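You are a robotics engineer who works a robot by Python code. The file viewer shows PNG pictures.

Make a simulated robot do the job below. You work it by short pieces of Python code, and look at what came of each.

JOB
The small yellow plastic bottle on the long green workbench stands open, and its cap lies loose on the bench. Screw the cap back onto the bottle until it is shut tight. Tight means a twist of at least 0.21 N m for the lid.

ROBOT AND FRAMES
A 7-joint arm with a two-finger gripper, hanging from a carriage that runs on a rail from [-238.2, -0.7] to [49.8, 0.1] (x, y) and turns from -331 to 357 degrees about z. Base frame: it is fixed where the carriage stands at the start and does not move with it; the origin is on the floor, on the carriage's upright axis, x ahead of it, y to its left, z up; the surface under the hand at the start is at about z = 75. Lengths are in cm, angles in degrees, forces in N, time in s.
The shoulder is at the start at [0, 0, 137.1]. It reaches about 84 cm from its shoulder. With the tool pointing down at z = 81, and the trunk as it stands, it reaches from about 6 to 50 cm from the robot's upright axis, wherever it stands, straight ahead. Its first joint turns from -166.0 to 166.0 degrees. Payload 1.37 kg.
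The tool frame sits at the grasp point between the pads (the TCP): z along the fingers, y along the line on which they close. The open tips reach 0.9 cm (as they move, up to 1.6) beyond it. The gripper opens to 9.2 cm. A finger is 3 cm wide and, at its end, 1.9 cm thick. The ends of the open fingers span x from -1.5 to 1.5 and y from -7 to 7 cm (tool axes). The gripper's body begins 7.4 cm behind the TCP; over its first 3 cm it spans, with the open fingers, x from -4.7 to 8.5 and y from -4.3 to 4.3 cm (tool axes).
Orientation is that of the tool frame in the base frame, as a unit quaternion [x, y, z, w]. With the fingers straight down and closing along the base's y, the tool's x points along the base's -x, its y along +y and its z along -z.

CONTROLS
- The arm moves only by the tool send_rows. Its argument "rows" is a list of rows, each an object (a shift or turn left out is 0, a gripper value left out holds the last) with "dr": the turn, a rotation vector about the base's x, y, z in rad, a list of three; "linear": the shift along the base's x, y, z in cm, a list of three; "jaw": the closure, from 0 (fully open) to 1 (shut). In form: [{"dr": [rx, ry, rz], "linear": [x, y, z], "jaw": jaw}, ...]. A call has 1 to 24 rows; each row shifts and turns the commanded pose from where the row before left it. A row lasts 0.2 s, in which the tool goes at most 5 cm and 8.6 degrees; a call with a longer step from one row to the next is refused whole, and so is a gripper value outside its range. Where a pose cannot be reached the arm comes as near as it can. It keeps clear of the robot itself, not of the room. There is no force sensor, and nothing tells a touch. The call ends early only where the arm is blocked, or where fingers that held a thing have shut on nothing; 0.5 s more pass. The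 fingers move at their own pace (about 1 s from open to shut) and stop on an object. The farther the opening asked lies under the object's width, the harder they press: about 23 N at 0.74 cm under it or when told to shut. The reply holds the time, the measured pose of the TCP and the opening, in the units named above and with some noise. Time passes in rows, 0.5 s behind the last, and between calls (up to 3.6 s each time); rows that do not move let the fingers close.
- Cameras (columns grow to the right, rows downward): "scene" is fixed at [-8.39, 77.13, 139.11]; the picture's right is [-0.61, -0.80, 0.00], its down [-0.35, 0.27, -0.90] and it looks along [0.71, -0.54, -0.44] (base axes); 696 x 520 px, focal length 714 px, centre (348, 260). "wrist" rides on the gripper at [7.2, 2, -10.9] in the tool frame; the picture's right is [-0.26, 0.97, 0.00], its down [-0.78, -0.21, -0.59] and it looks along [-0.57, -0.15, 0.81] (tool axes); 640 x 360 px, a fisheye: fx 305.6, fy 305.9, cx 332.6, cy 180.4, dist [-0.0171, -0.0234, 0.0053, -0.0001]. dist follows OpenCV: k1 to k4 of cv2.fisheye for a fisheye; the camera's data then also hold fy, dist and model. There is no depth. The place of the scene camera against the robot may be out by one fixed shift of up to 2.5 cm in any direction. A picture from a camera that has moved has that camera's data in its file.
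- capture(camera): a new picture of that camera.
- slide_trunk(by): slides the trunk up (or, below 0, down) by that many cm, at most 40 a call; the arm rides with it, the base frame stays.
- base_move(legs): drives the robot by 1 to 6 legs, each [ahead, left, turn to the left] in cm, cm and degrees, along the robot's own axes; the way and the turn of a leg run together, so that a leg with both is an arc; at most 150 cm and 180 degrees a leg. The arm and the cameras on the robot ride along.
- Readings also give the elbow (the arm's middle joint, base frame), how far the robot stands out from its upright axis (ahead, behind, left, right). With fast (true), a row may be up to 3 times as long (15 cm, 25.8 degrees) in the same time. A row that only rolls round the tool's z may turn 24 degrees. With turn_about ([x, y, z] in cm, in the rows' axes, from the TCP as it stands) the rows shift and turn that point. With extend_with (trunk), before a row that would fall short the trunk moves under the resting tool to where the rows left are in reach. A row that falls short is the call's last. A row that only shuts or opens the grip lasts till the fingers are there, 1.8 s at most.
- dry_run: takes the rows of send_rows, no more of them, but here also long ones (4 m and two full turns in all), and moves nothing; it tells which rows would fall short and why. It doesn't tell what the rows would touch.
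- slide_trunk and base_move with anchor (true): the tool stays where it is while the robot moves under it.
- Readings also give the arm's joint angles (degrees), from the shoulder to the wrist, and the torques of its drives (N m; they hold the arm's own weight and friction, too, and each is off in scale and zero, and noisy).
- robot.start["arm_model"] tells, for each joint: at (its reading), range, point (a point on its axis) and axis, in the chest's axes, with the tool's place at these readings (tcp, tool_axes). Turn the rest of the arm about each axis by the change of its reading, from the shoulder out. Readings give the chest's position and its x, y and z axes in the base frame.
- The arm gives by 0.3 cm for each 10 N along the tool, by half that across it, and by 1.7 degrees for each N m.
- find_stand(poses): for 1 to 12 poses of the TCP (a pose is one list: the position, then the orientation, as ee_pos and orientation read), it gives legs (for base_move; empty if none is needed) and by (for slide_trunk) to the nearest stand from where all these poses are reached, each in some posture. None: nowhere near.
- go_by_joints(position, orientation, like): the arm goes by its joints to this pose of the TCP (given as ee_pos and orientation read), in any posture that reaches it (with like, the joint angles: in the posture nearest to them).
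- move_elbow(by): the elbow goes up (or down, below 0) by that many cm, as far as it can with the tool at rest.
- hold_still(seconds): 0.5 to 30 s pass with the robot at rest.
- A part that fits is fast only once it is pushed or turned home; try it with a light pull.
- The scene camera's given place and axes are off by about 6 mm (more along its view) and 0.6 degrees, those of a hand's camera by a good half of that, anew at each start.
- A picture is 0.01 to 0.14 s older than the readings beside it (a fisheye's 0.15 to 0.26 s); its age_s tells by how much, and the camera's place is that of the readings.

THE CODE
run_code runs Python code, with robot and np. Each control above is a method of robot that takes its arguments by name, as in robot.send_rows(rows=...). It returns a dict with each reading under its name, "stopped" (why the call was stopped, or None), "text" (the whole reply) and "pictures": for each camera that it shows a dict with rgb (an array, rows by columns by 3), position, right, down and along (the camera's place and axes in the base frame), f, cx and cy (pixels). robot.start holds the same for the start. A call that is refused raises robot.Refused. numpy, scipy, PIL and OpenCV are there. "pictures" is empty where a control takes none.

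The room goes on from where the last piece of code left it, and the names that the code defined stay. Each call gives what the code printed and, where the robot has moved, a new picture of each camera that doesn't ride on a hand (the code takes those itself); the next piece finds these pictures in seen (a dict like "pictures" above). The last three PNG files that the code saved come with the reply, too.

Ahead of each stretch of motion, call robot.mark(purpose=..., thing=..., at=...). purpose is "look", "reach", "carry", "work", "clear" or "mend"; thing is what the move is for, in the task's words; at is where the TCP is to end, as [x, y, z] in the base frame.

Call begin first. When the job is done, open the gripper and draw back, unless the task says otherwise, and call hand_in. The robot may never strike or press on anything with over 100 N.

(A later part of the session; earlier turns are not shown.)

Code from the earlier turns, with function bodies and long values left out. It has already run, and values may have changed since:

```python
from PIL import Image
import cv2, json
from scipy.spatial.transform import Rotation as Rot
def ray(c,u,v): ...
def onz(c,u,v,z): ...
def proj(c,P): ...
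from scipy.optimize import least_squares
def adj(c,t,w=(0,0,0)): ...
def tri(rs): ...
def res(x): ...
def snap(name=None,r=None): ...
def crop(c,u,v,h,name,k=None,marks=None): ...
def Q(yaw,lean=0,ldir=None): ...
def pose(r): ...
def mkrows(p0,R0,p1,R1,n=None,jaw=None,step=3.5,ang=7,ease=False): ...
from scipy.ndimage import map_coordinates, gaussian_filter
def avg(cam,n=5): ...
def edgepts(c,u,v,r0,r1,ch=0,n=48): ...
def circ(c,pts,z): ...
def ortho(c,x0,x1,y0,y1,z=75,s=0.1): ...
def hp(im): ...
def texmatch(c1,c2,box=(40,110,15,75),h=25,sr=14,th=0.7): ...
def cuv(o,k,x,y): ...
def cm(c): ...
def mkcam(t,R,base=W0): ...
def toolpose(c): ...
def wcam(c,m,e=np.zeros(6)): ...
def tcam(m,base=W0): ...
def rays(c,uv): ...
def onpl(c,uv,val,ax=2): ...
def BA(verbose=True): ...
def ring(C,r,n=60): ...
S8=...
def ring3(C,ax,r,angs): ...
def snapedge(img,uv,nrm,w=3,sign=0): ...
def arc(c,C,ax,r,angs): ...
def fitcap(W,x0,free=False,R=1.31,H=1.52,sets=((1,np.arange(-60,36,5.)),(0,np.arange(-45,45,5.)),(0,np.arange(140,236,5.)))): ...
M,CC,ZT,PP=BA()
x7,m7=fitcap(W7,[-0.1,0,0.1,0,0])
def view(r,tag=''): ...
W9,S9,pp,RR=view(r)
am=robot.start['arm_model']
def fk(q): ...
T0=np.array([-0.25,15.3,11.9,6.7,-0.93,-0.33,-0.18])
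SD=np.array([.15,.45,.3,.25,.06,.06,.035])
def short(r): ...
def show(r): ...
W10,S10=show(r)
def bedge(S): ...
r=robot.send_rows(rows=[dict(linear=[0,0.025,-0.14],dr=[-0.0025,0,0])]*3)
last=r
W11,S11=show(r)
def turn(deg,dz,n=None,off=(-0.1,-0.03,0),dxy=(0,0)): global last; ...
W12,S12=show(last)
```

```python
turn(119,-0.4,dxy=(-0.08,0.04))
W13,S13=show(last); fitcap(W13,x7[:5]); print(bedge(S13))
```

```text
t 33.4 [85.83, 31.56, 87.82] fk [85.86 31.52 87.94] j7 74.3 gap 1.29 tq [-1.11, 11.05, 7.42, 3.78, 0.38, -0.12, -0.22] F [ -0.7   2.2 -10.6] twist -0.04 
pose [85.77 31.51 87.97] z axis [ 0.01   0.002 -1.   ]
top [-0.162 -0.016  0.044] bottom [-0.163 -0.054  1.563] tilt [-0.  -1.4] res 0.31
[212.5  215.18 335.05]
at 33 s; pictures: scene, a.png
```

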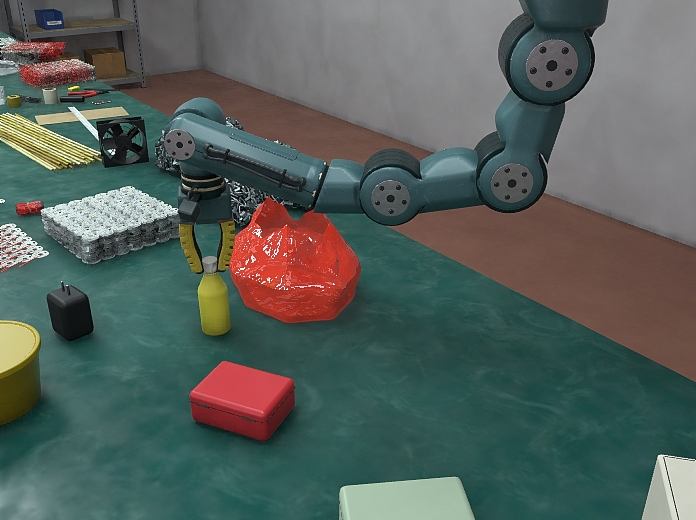

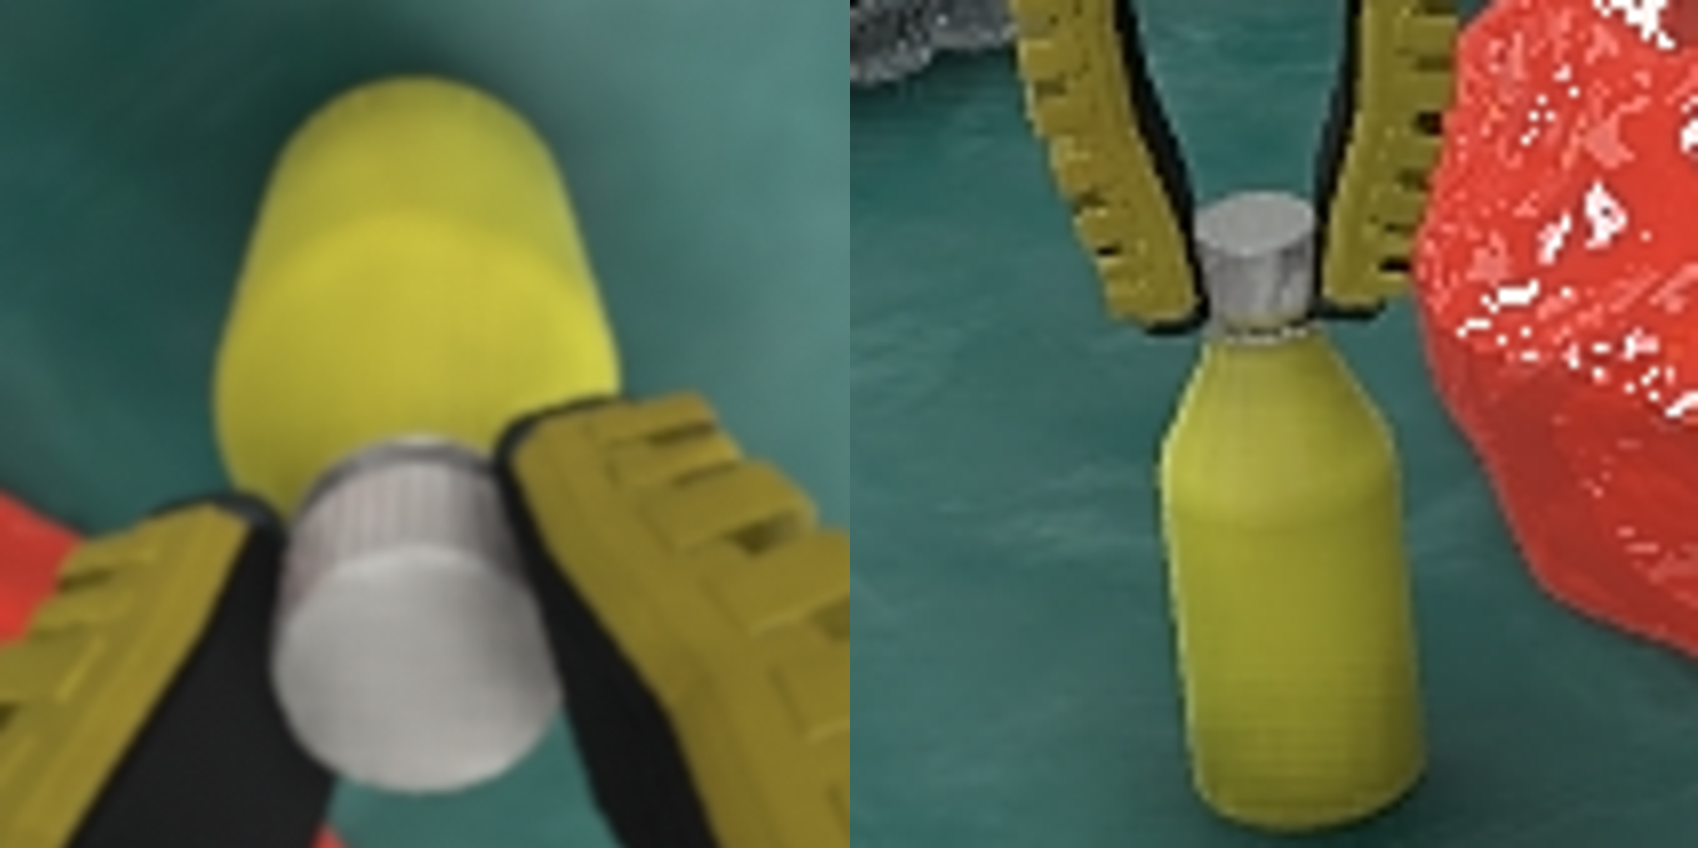

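```python
turn(42.5,-0.2,dxy=(0.0,-0.11))
W14,S14=show(last); print(bedge(S14))
if not last['stopped'] and abs(last['joint torques'][6]-T0[6])<0.12:
    turn(42.5,-0.15)
    W15,S15=show(last); fitcap(W15,x7[:5]); print(bedge(S15))
print(last['text'])
```

```text
t 34.7 [85.8, 31.61, 87.77] fk [85.93 31.53 87.92] j7 116.4 gap 1.32 tq [0.14, 10.2, 6.86, 3.47, -0.66, -0.37, -0.11] F [  0.7  -0.6 -10.9] twist 0.07 
pose [85.9  31.71 87.84] z axis [ 0.008  0.006 -1.   ]
[211.88 214.28 335.7 ]
t 36.1 [86.08, 31.56, 87.69] fk [86.1  31.35 87.67] j7 159.0 gap 1.67 tq [-0.57, 9.62, 5.96, 2.69, 0.31, -0.28, -0.12] F [ -0.5   1.1 -13.6] twist 0.06 
pose [85.93 31.65 87.76] z axis [ 0.011  0.001 -1.   ]
top [-0.182 -0.094 -0.05 ] bottom [-0.138 -0.007  1.466] tilt [1.6 3.3] res 0.51
[211.98 214.6  334.4 ]
time_s: 36.1
ee_pos: [86.08, 31.56, 87.69]
orientation: [0.823, 0.567, 0.006, 0.004]
finger_gap: 1.67
joint angles: [-48.0, 11.4, 55.0, 42.5, -0.6, -108.4, 159.0]
joint torques: [-0.57, 9.62, 5.96, 2.69, 0.31, -0.28, -0.12]
elbow: [62.22, 14.1, 104.08]
joints allow a turn about the tool's z of: [10.0, -330.0]
trunk travel left (down, up): [-26.0, 40.0]
robot x, y, heading: [49.49, 0.2, 0.4]
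stands out: [43.2, 9.4, 40.3, 9.4]
chest position: [49.57, 0.14, 122.09]
chest axes: [[1.0, 0.0031, 0.0007], [-0.0031, 1.0, 0.0003], [-0.0007, -0.0003, 1.0]]
at 36 s; pictures: scene, a.png
```

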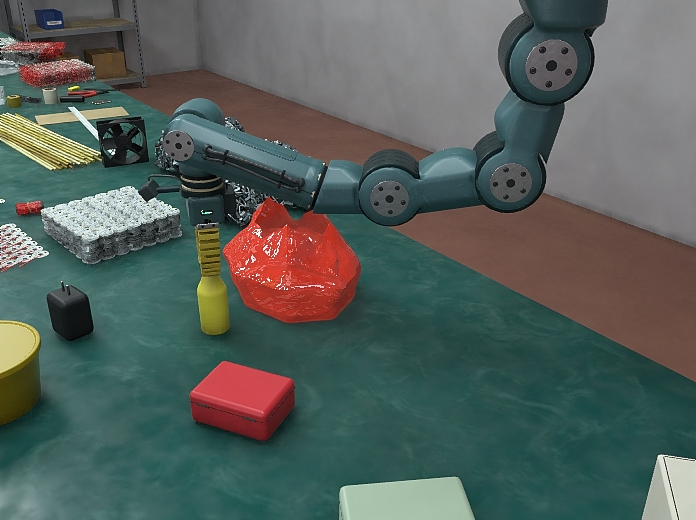

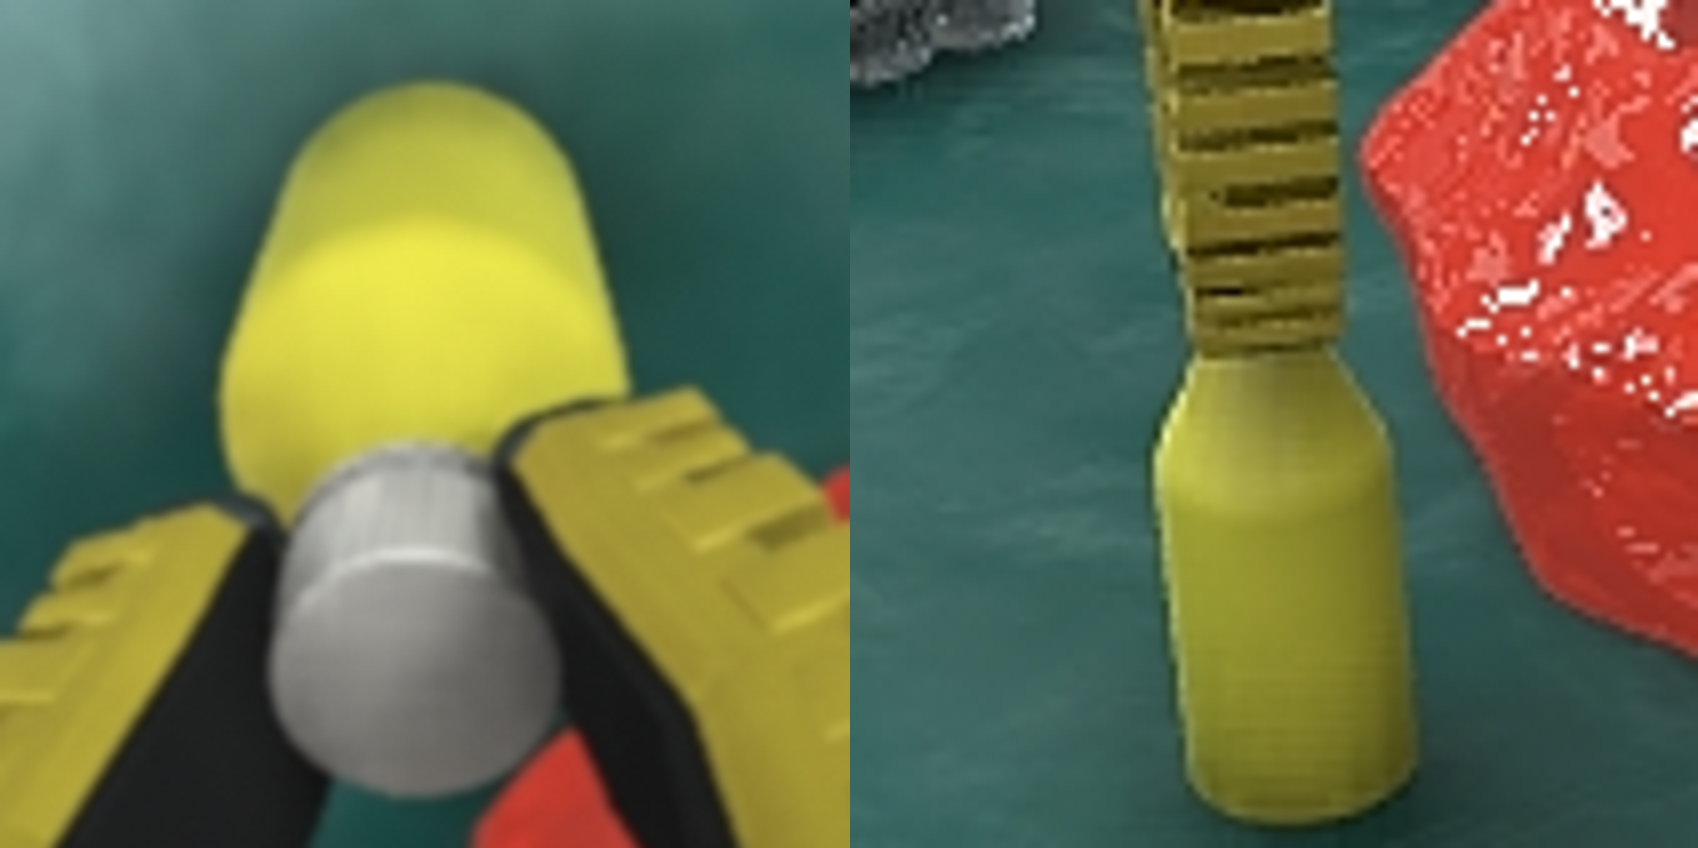

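```python
import matplotlib
```

```text
Traceback (most recent call last):
  File "code25", line 2, in <module>
    import matplotlib
ModuleNotFoundError: No module named 'matplotlib'
at 36 s; pictures: none, as the robot has not moved
```

```python
tc=tcam(M)
def unwrap(W,C,rs,zs,angs):
    a=np.radians(angs); P=np.array([[C[0]+r*np.cos(a),C[1]+r*np.sin(a),z+0*a] for r,z in zip(rs,zs)]).transpose(0,2,1)
    uv=proj(tc,P.reshape(-1,3)); g=W['rgb'].astype(float)[:,:,:2].mean(2)
    return map_coordinates(g,[uv[:,1],uv[:,0]],order=3).reshape(len(zs),-1)
def enh(W,u,v,h,k,gain=14,s=3):
    g=np.log(W['rgb'].astype(float)[:,:,:2].mean(2)+5); d=(gaussian_filter(g,0.5)-gaussian_filter(g,s))*gain*128+128
    return cv2.resize(np.clip(d[v-h:v+h,u-h:u+h],0,255).astype(np.uint8),None,fx=k,fy=k,interpolation=cv2.INTER_CUBIC)
Ws=[W10,W11,W12,W13,W14,W15]
L=[enh(W,328,155,45,6) for W in Ws]; Image.fromarray(np.vstack([np.hstack(L[:3]),np.hstack(L[3:])])).save('a.png')
L=[enh(W,329,95,45,6,gain=40,s=2.5) for W in Ws]; Image.fromarray(np.vstack([np.hstack(L[:3]),np.hstack(L[3:])])).save('b.png')
for i in range(3): last=robot.hold_still(seconds=0.5); short(last)
```

```text
t 36.6 [86.08, 31.56, 87.69] fk [86.07 31.38 87.61] j7 159.1 gap 1.67 tq [-0.72, 8.68, 6.18, 2.8, 0.24, -0.36, -0.2] F [ -0.9   0.7 -13.4] twist -0.02 
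t 37.1 [86.08, 31.57, 87.68] fk [86.07 31.38 87.61] j7 159.1 gap 1.7 tq [-0.55, 8.54, 6.05, 3.04, 0.24, -0.26, -0.19] F [ -0.4   0.8 -13.7] twist -0.01 
t 37.6 [86.09, 31.57, 87.68] fk [86.07 31.39 87.61] j7 159.1 gap 1.7 tq [-0.6, 8.93, 5.96, 3.26, 0.22, -0.41, -0.18] F [ -1.    0.5 -13. ] twist 0.0
at 38 s; pictures: scene, a.png, b.png
```

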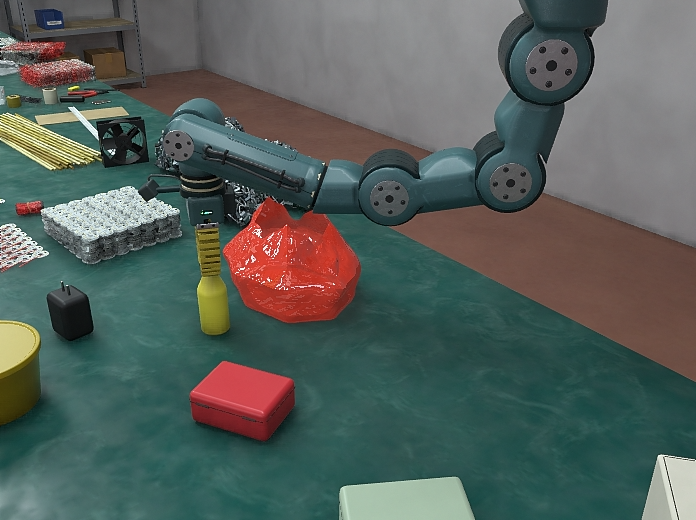

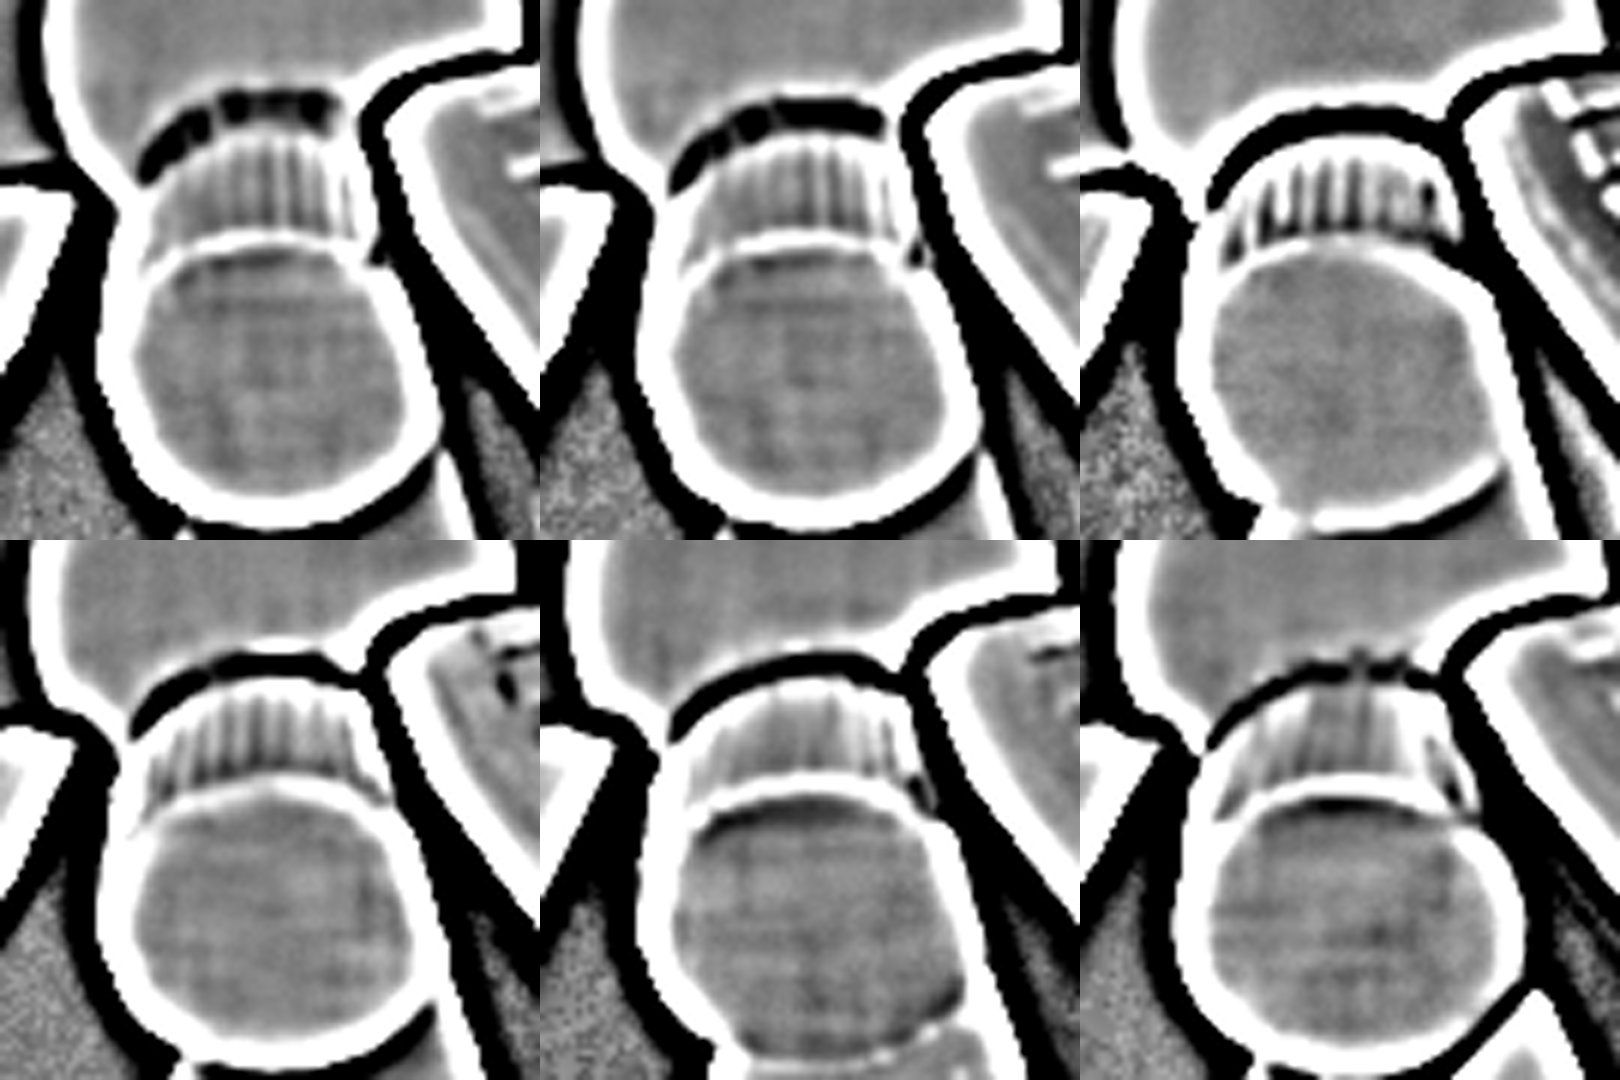

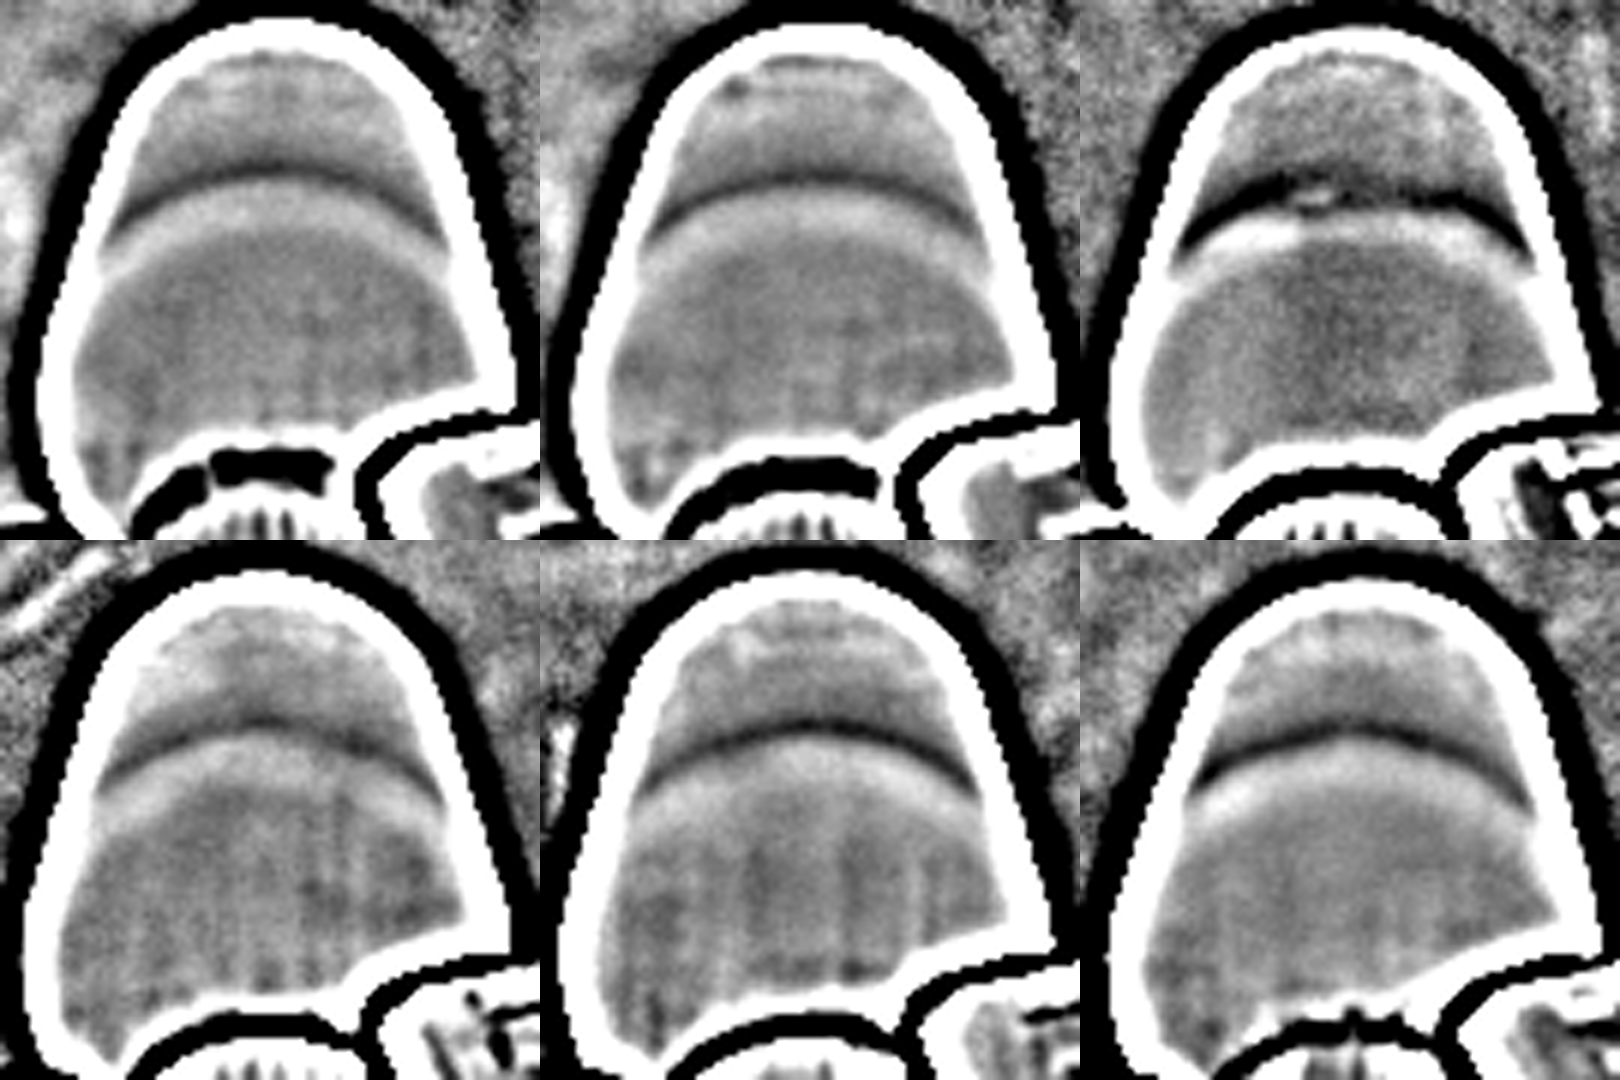

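```python
W16=avg('wrist',10); S16=avg('scene',10); print(bedge(S16))
Ws=[W11,W12,W13,W14,W15,W16]
def big(W,u0=300,u1=356,v0=118,v1=160,k=10):
    a=W['rgb'][v0:v1,u0:u1].astype(float); a=a/np.percentile(a,98)*250
    return cv2.resize(np.clip(a,0,255).astype(np.uint8),None,fx=k,fy=k,interpolation=cv2.INTER_CUBIC)
L=[big(W) for W in Ws]; Image.fromarray(np.vstack([np.hstack(L[:3]),np.hstack(L[3:])])).save('a.png')
def sub(pr,v0,sg):
    x=np.arange(0,len(pr)-1,.02); q=map_coordinates(pr,[x],order=3,mode='nearest'); d=sg*np.gradient(gaussian_filter(q,30,mode='nearest')); return v0+x[np.argmax(d)]
def wedge(W):
    im=W['rgb'].astype(float); y=(im[:,:,0]-im[:,:,2])/(im.sum(2)+10); 
    ringv=sub(y[115:140,322:336].mean(1),115,-1); far=sub(im[190:210,324:334,0].mean(1),190,-1); base=sub(im[42:68,325:337,0].mean(1),42,1)
    l=sub(y[114:120,278:300].mean(0),278,1); rr=sub(y[110:116,360:380].mean(0),360,-1)
    return dict(ring=round(ringv,2),capfar=round(far,2),diff=round(far-ringv,2),base=round(base,2),width=round(rr-l,2),mid=round((rr+l)/2,2))
for W in [W10]+Ws: print(wedge(W))
L=[crop(S,212,295,48,None,k=5) for S in (S11,S12,S13,S14,S15,S16)]; Image.fromarray(np.vstack([np.hstack(L[:3]),np.hstack(L[3:])])).save('b.png')
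```

```text
[211.92 214.6  334.5 ]
{'ring': np.float64(122.42), 'capfar': np.float64(197.44), 'diff': np.float64(75.02), 'base': np.float64(52.88), 'width': np.float64(80.98), 'mid': np.float64(329.75)}
{'ring': np.float64(123.66), 'capfar': np.float64(197.58), 'diff': np.float64(73.92), 'base': np.float64(53.7), 'width': np.float64(81.66), 'mid': np.float64(329.33)}
{'ring': np.float64(124.94), 'capfar': np.float64(197.7), 'diff': np.float64(72.76), 'base': np.float64(54.04), 'width': np.float64(81.14), 'mid': np.float64(328.45)}
{'ring': np.float64(126.36), 'capfar': np.float64(197.7), 'diff': np.float64(71.34), 'base': np.float64(55.44), 'width': np.float64(82.32), 'mid': np.float64(327.78)}
{'ring': np.float64(126.74), 'capfar': np.float64(191.48), 'diff': np.float64(64.74), 'base': np.float64(55.18), 'width': np.float64(83.16), 'mid': np.float64(327.7)}
{'ring': np.float64(127.7), 'capfar': np.float64(198.88), 'diff': np.float64(71.18), 'base': np.float64(56.32), 'width': np.float64(83.2), 'mid': np.float64(329.14)}
{'ring': np.float64(127.66), 'capfar': np.float64(199.02), 'diff': np.float64(71.36), 'base': np.float64(56.8), 'width': np.float64(83.26), 'mid': np.float64(329.45)}
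at 38 s; pictures: a.png, b.png
```

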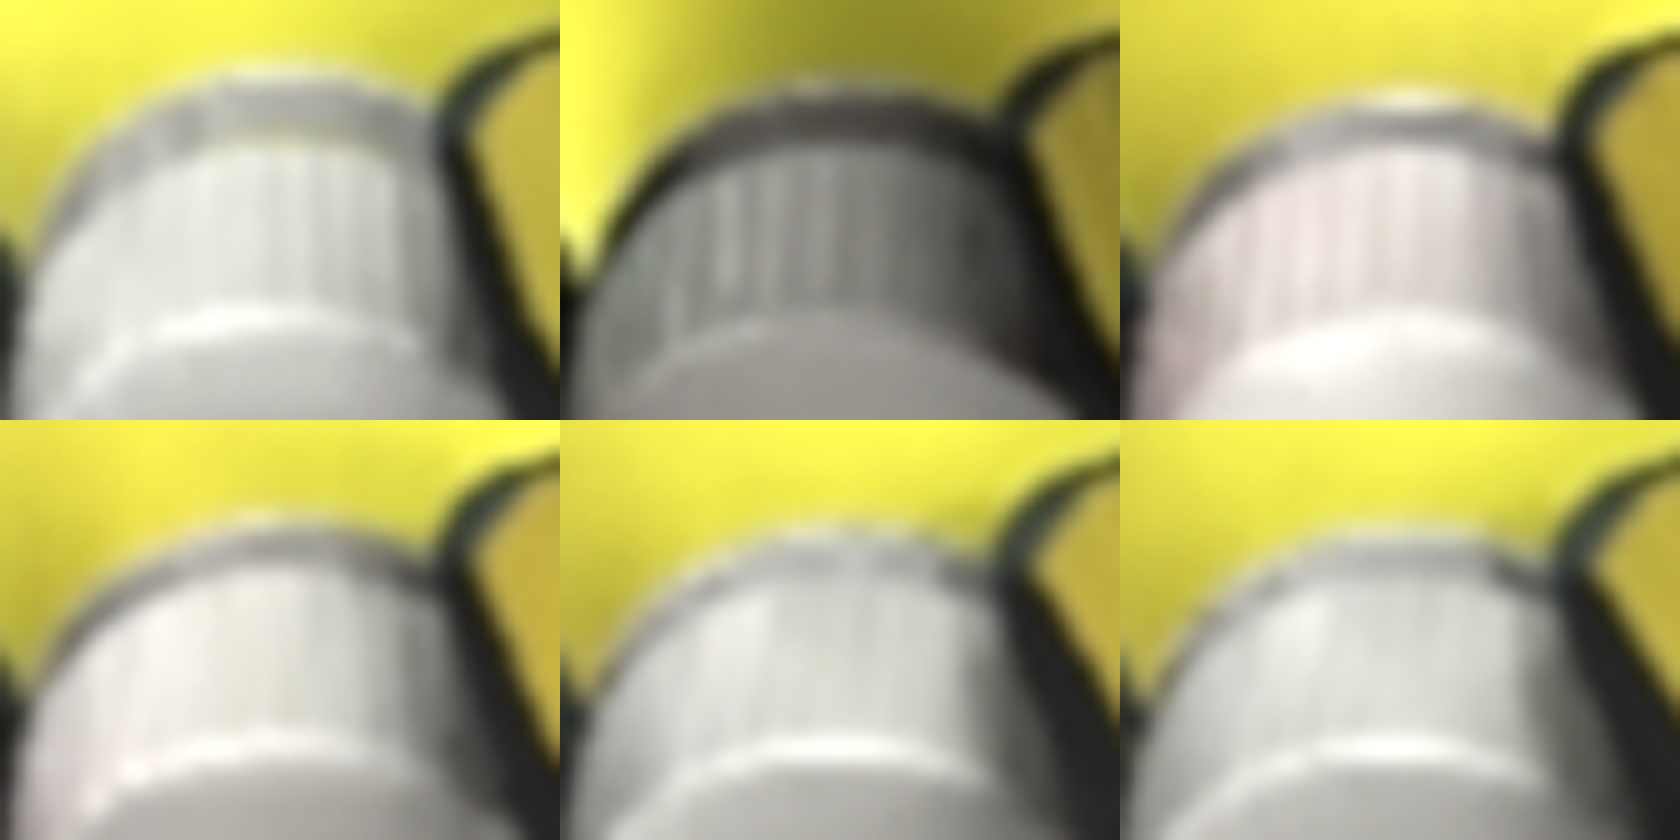

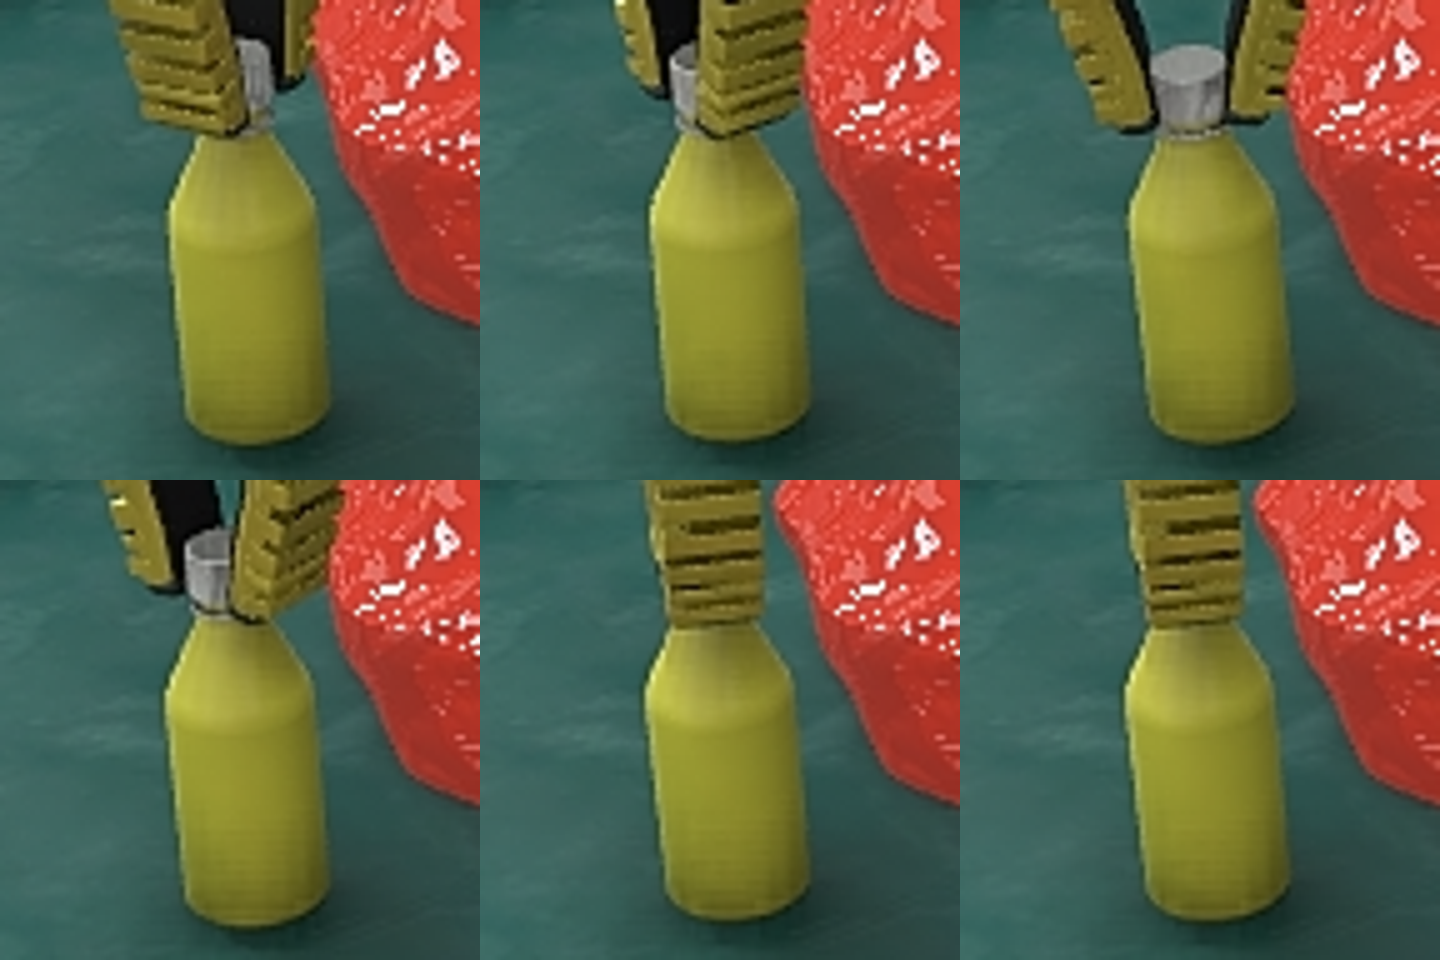

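```python
def fitbottle(W,pr=True):
    tc=tcam(M); im=W['rgb'].astype(float); y=((im[:,:,0]-im[:,:,2])/(im.sum(2)+10))[30:220,250:410,None]; off=np.array([250,30])
    pp,RR=toolpose(W)
    x=np.array([-0.13,-0.04,1.9,-0.13,-0.04])  # ring centre xyz, base centre xy (tool)
    def geo(x,k):
        A=x[:3]; B=np.array([x[3],x[4],x[2]+11.1]); ax=(B-A)/11.1
        return [(A,ax,1.31),(B,ax,2.42),(A+ax*3.05,ax,2.45)][k]
    sets=((0,np.arange(-55,30,5.),1),(1,np.arange(-45,76,5.),-1),(2,np.r_[np.arange(-95,-60,4.),np.arange(88,96,2.)],-1))
    for w in (6,3,2):
        ob=[]
        for k,an,sg in sets:
            uv,n=arc(tc,*geo(x,k),an); ob.append(snapedge(y,uv-off,n,w,sg)+off)
        def rs(x):
            o=[]
            for (k,an,sg),q in zip(sets,ob):
                uv,n=arc(tc,*geo(x,k),an); o.append(((q-uv)*n).sum(1)/0.3)
            return np.concatenate(o)
        f=least_squares(rs,x,loss='soft_l1'); x=f.x
    et=np.array([x[3]-x[0],x[4]-x[1],11.1]); e=RR.apply(et)
    if pr: print('ring',x[:3].round(3),'e tool',et[:2].round(3),'e world',e[:2].round(3),'ring world',(pp+RR.apply(x[:3])).round(2),'res',(f.fun.std()*.3).round(2))
    return x
for W in [W10]+Ws: fitbottle(W)
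```

```text
ring [-0.171 -0.019  2.691] e tool [0.057 0.085] e world [0.092 0.056] ring world [85.7  31.33 85.54] res 0.3
ring [-0.145 -0.034  2.499] e tool [0.014 0.088] e world [ 0.051 -0.087] ring world [85.59 31.52 85.64] res 0.27
ring [-0.23  -0.026  2.499] e tool [ 0.076 -0.096] e world [ 0.11  -0.044] ring world [86.01 31.6  85.52] res 0.58
ring [-0.182 -0.037  2.269] e tool [ 0.055 -0.22 ] e world [-0.034 -0.153] ring world [85.94 31.41 85.7 ] res 0.34
ring [-0.115 -0.019  2.087] e tool [ 0.024 -0.207] e world [-0.114  0.015] ring world [85.94 31.61 85.75] res 0.4
ring [-0.091 -0.01   1.927] e tool [-0.173  0.053] e world [ 0.108 -0.165] ring world [85.91 31.57 85.83] res 0.38
ring [-0.083  0.003  1.893] e tool [-0.222  0.091] e world [ 0.135 -0.224] ring world [85.96 31.6  85.78] res 0.35
at 38 s; pictures: none, as the robot has not moved
```

```python
Image.fromarray(np.hstack([crop(W,325,205,105,None,k=4) for W in (W10,W16)])).save('a.png')
def yel(W): im=W['rgb'].astype(float); return np.clip((im[:,:,0]-im[:,:,2])/np.percentile((im[:,:,0]-im[:,:,2])[150:280,200:450],80),0,1)
d=dict(W16); d['rgb']=(np.dstack([yel(W10),yel(W16),yel(W16)])*255).astype(np.uint8); crop(d,325,205,150,'b.png',k=4)
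```

```text
b.png origin 175 55 k 4
at 38 s; pictures: a.png, b.png
```

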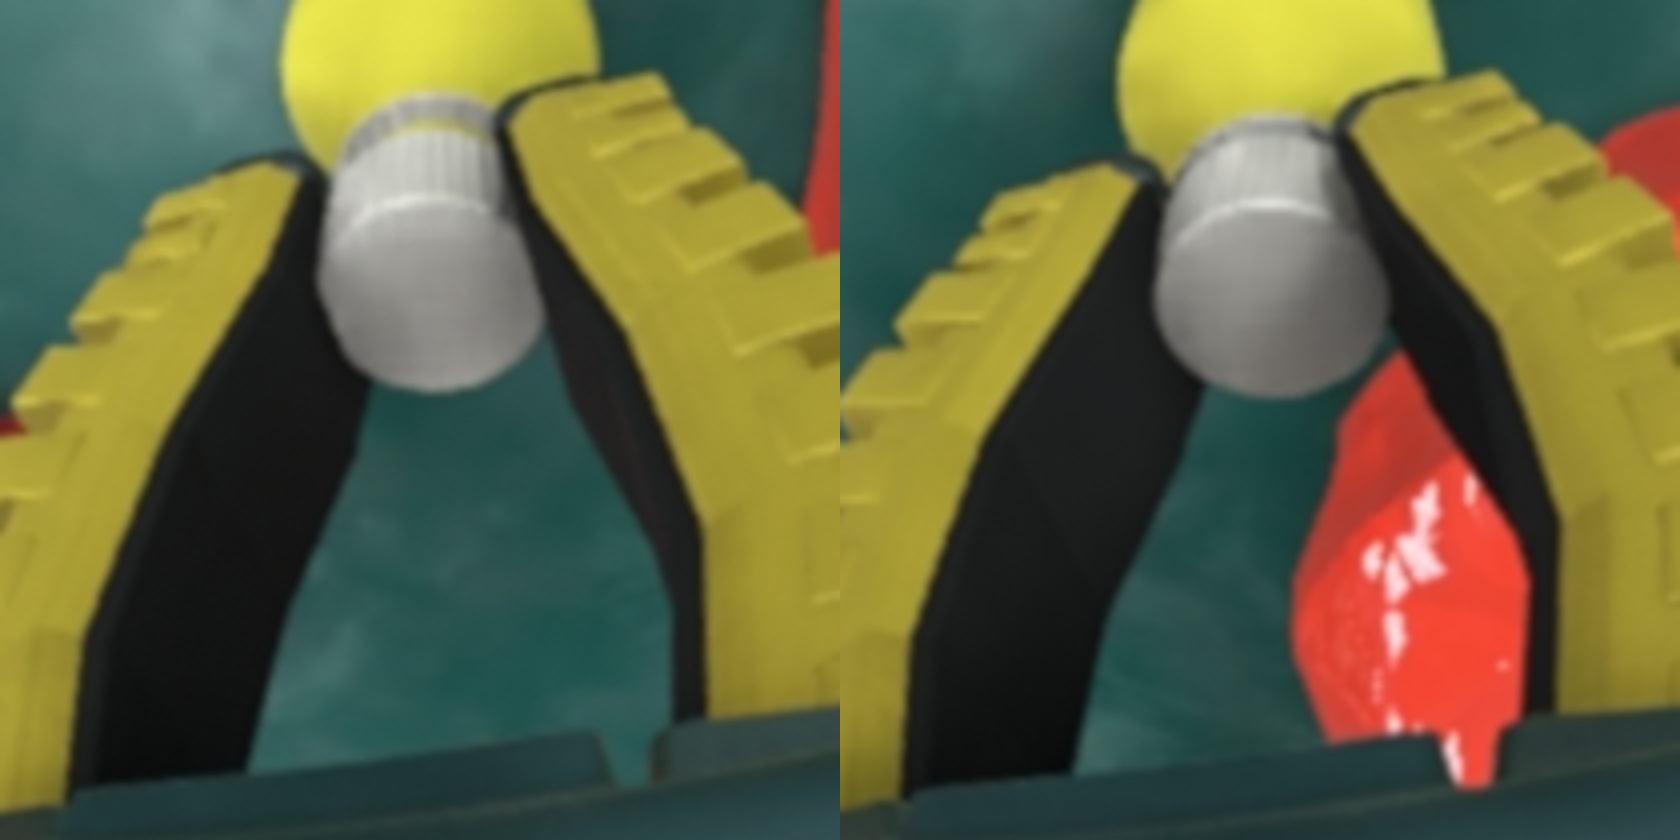

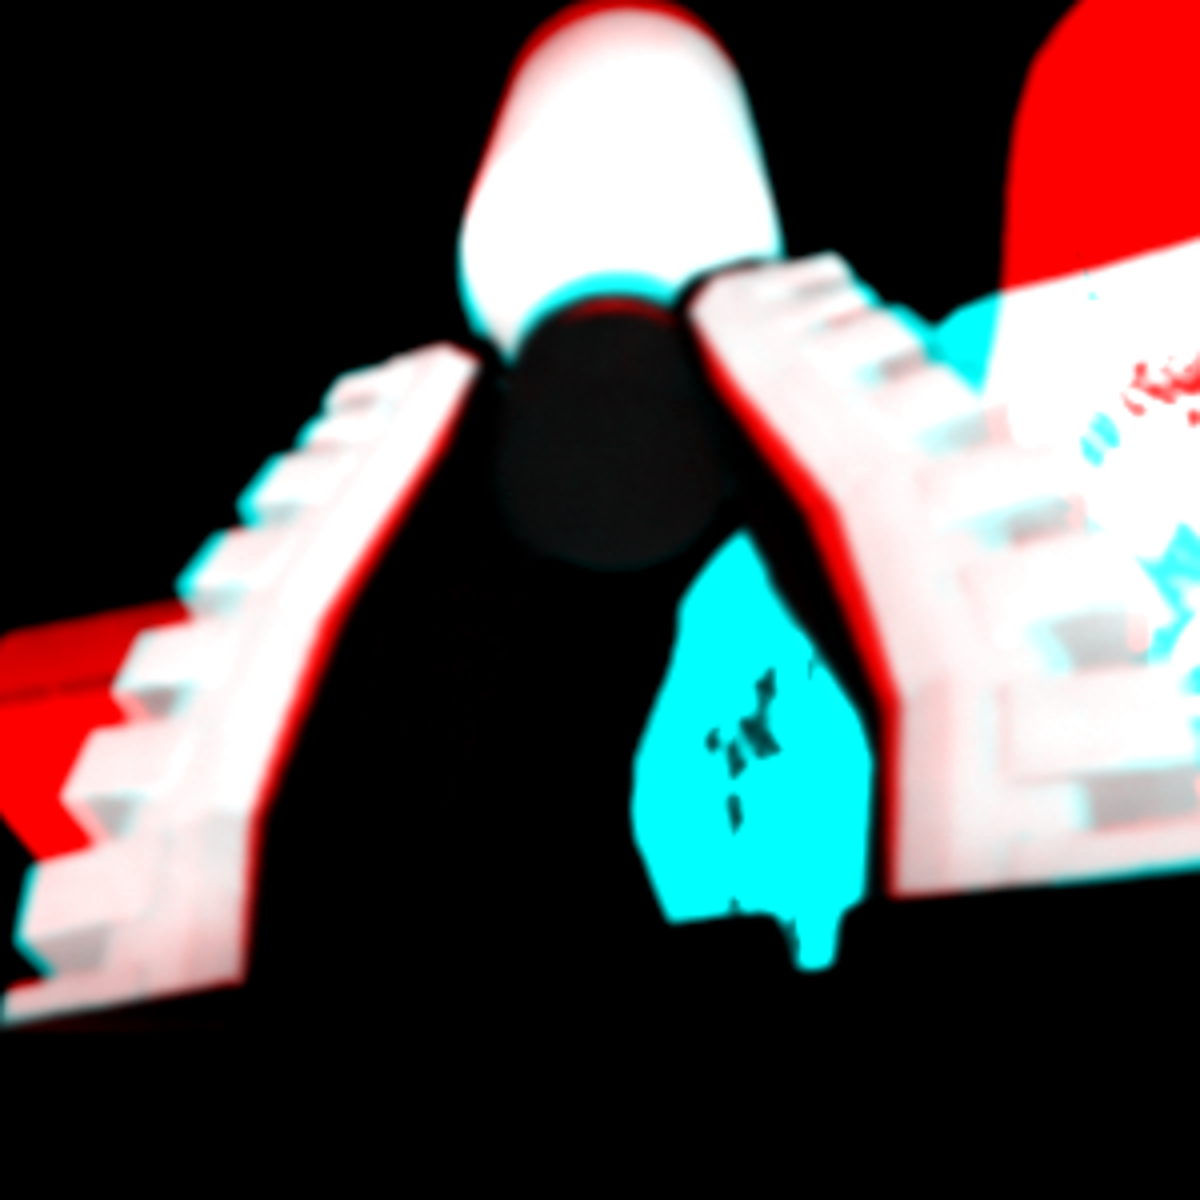

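```python
robot.mark(purpose='work',thing='cap',at=[85.9,31.5,88.0])
rows=[dict(linear=[0,0,0.3])]*3+[dict(jaw=0.54)]+[dict(dr=[0,0,float(np.radians(a))]) for a in [12]+[22]*8+[12]]
last=robot.send_rows(rows=rows); short(last)
W17,S17=show(last); print(bedge(S17),wedge(W17)); fitbottle(W17); x17,_=fitcap(W17,[0,0,0.1,0,0])
```

```text
t 41.5 [85.81, 31.36, 87.84] fk [85.79 31.24 87.86] j7 -41.0 gap 4.29 tq [-0.2, 14.95, 12.09, 7.14, -0.96, -0.36, -0.15] F [-0.2 -0.2  0.5] twist 0.03 
pose [85.72 31.3  87.81] z axis [-0.008 -0.002 -1.   ]
[213.92 216.12 334.35] {'ring': np.float64(123.98), 'capfar': np.float64(193.88), 'diff': np.float64(69.9), 'base': np.float64(53.28), 'width': np.float64(81.78), 'mid': np.float64(323.83)}
ring [-0.031 -0.28   2.43 ] e tool [ 0.07  -0.069] e world [-0.017 -0.094] ring world [85.98 31.32 85.37] res 0.5
top [ 0.086 -0.299  0.051] bottom [ 0.083 -0.266  1.57 ] tilt [-0.1  1.3] res 0.42
at 41 s; pictures: scene, a.png
```

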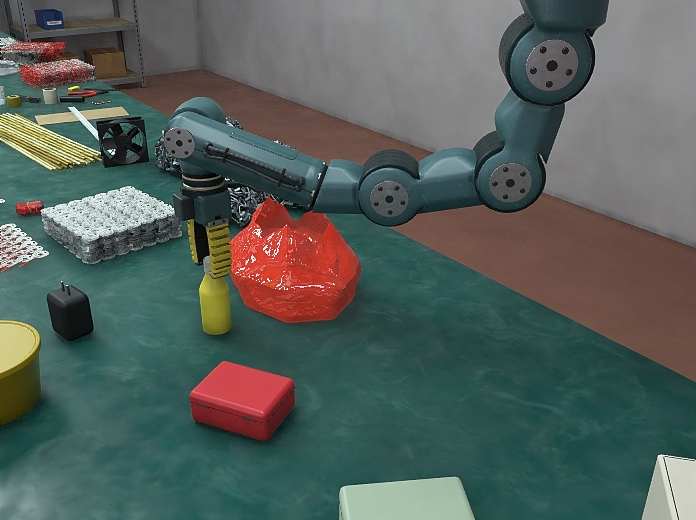

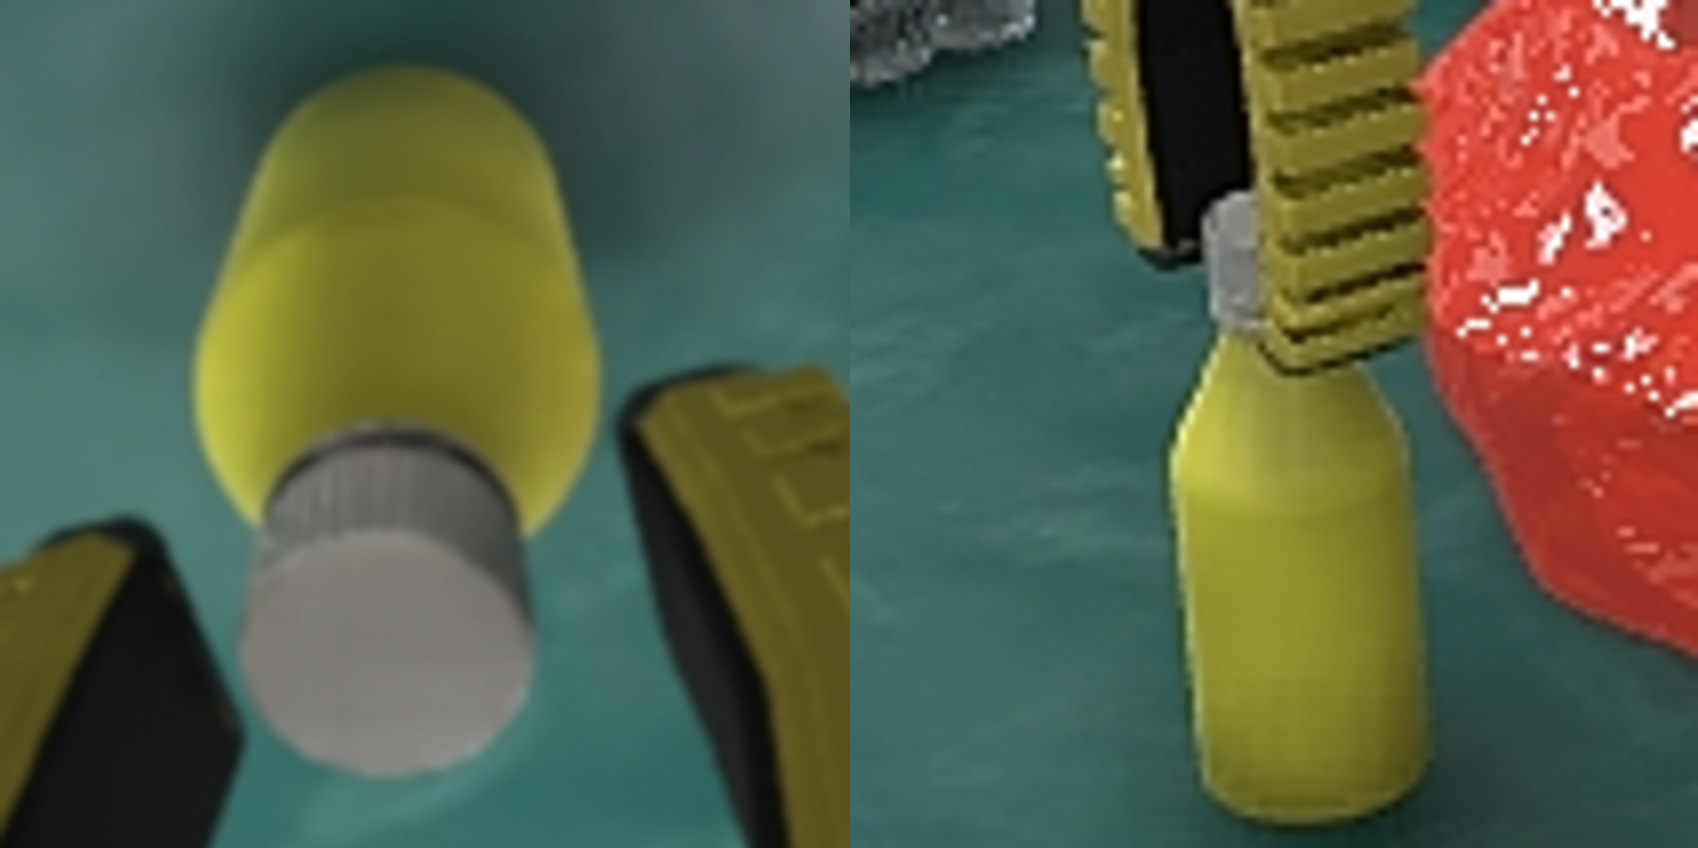

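```python
robot.mark(purpose='work',thing='cap',at=[86.0,31.25,87.8])
last=robot.send_rows(rows=[dict(linear=[0.11,-0.045,0.07])]*2+[dict(jaw=1.0)]); short(last)
def chk():
    W,S=show(last); print('  ',bedge(S),{k:float(v) for k,v in wedge(W).items()}); fitbottle(W); fitcap(W,[0,0,0.1,0,0]); return W,S
W18,S18=chk()
last=robot.send_rows(rows=[dict(linear=[0,0,-0.2])]*4); short(last)
W19,S19=chk()
```

```text
t 42.6 [85.99, 31.38, 88.11] fk [86.06 31.29 88.11] j7 -41.0 gap 1.46 tq [-0.21, 13.81, 10.71, 5.95, -0.73, -0.2, -0.25] F [ 0.5  0.2 -3.1] twist -0.07 
pose [85.96 31.42 88.31] z axis [-0.003  0.002 -1.   ]
   [213.82 216.12 334.35] {'ring': 120.92, 'capfar': 190.98, 'diff': 70.06, 'base': 51.66, 'width': 81.64, 'mid': 327.72}
ring [-0.024 -0.055  2.591] e tool [ 0.067 -0.036] e world [ 0.   -0.05] ring world [86.01 31.45 85.72] res 0.4
top [ 0.114 -0.113  0.222] bottom [ 0.125 -0.085  1.741] tilt [0.4 1.1] res 0.69
t 43.6 [86.01, 31.48, 88.0] fk [86.23 31.3  87.97] j7 -41.1 gap 1.8 tq [0.42, 9.59, 6.0, 2.81, -0.15, 0.07, -0.2] F [  2.3   0.5 -14.2] twist -0.02 
pose [86.15 31.46 88.13] z axis [ 0.003  0.004 -1.   ]
   [213.3  215.92 334.3 ] {'ring': 120.92, 'capfar': 191.08, 'diff': 70.16, 'base': 49.54, 'width': 81.76, 'mid': 328.36}
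ring [-0.021 -0.037  2.579] e tool [0.199 0.101] e world [-0.075 -0.151] ring world [86.19 31.49 85.55] res 0.46
top [ 0.074 -0.128  0.228] bottom [ 0.106 -0.079  1.746] tilt [1.2 1.8] res 0.64
at 44 s; pictures: scene, a.png
```

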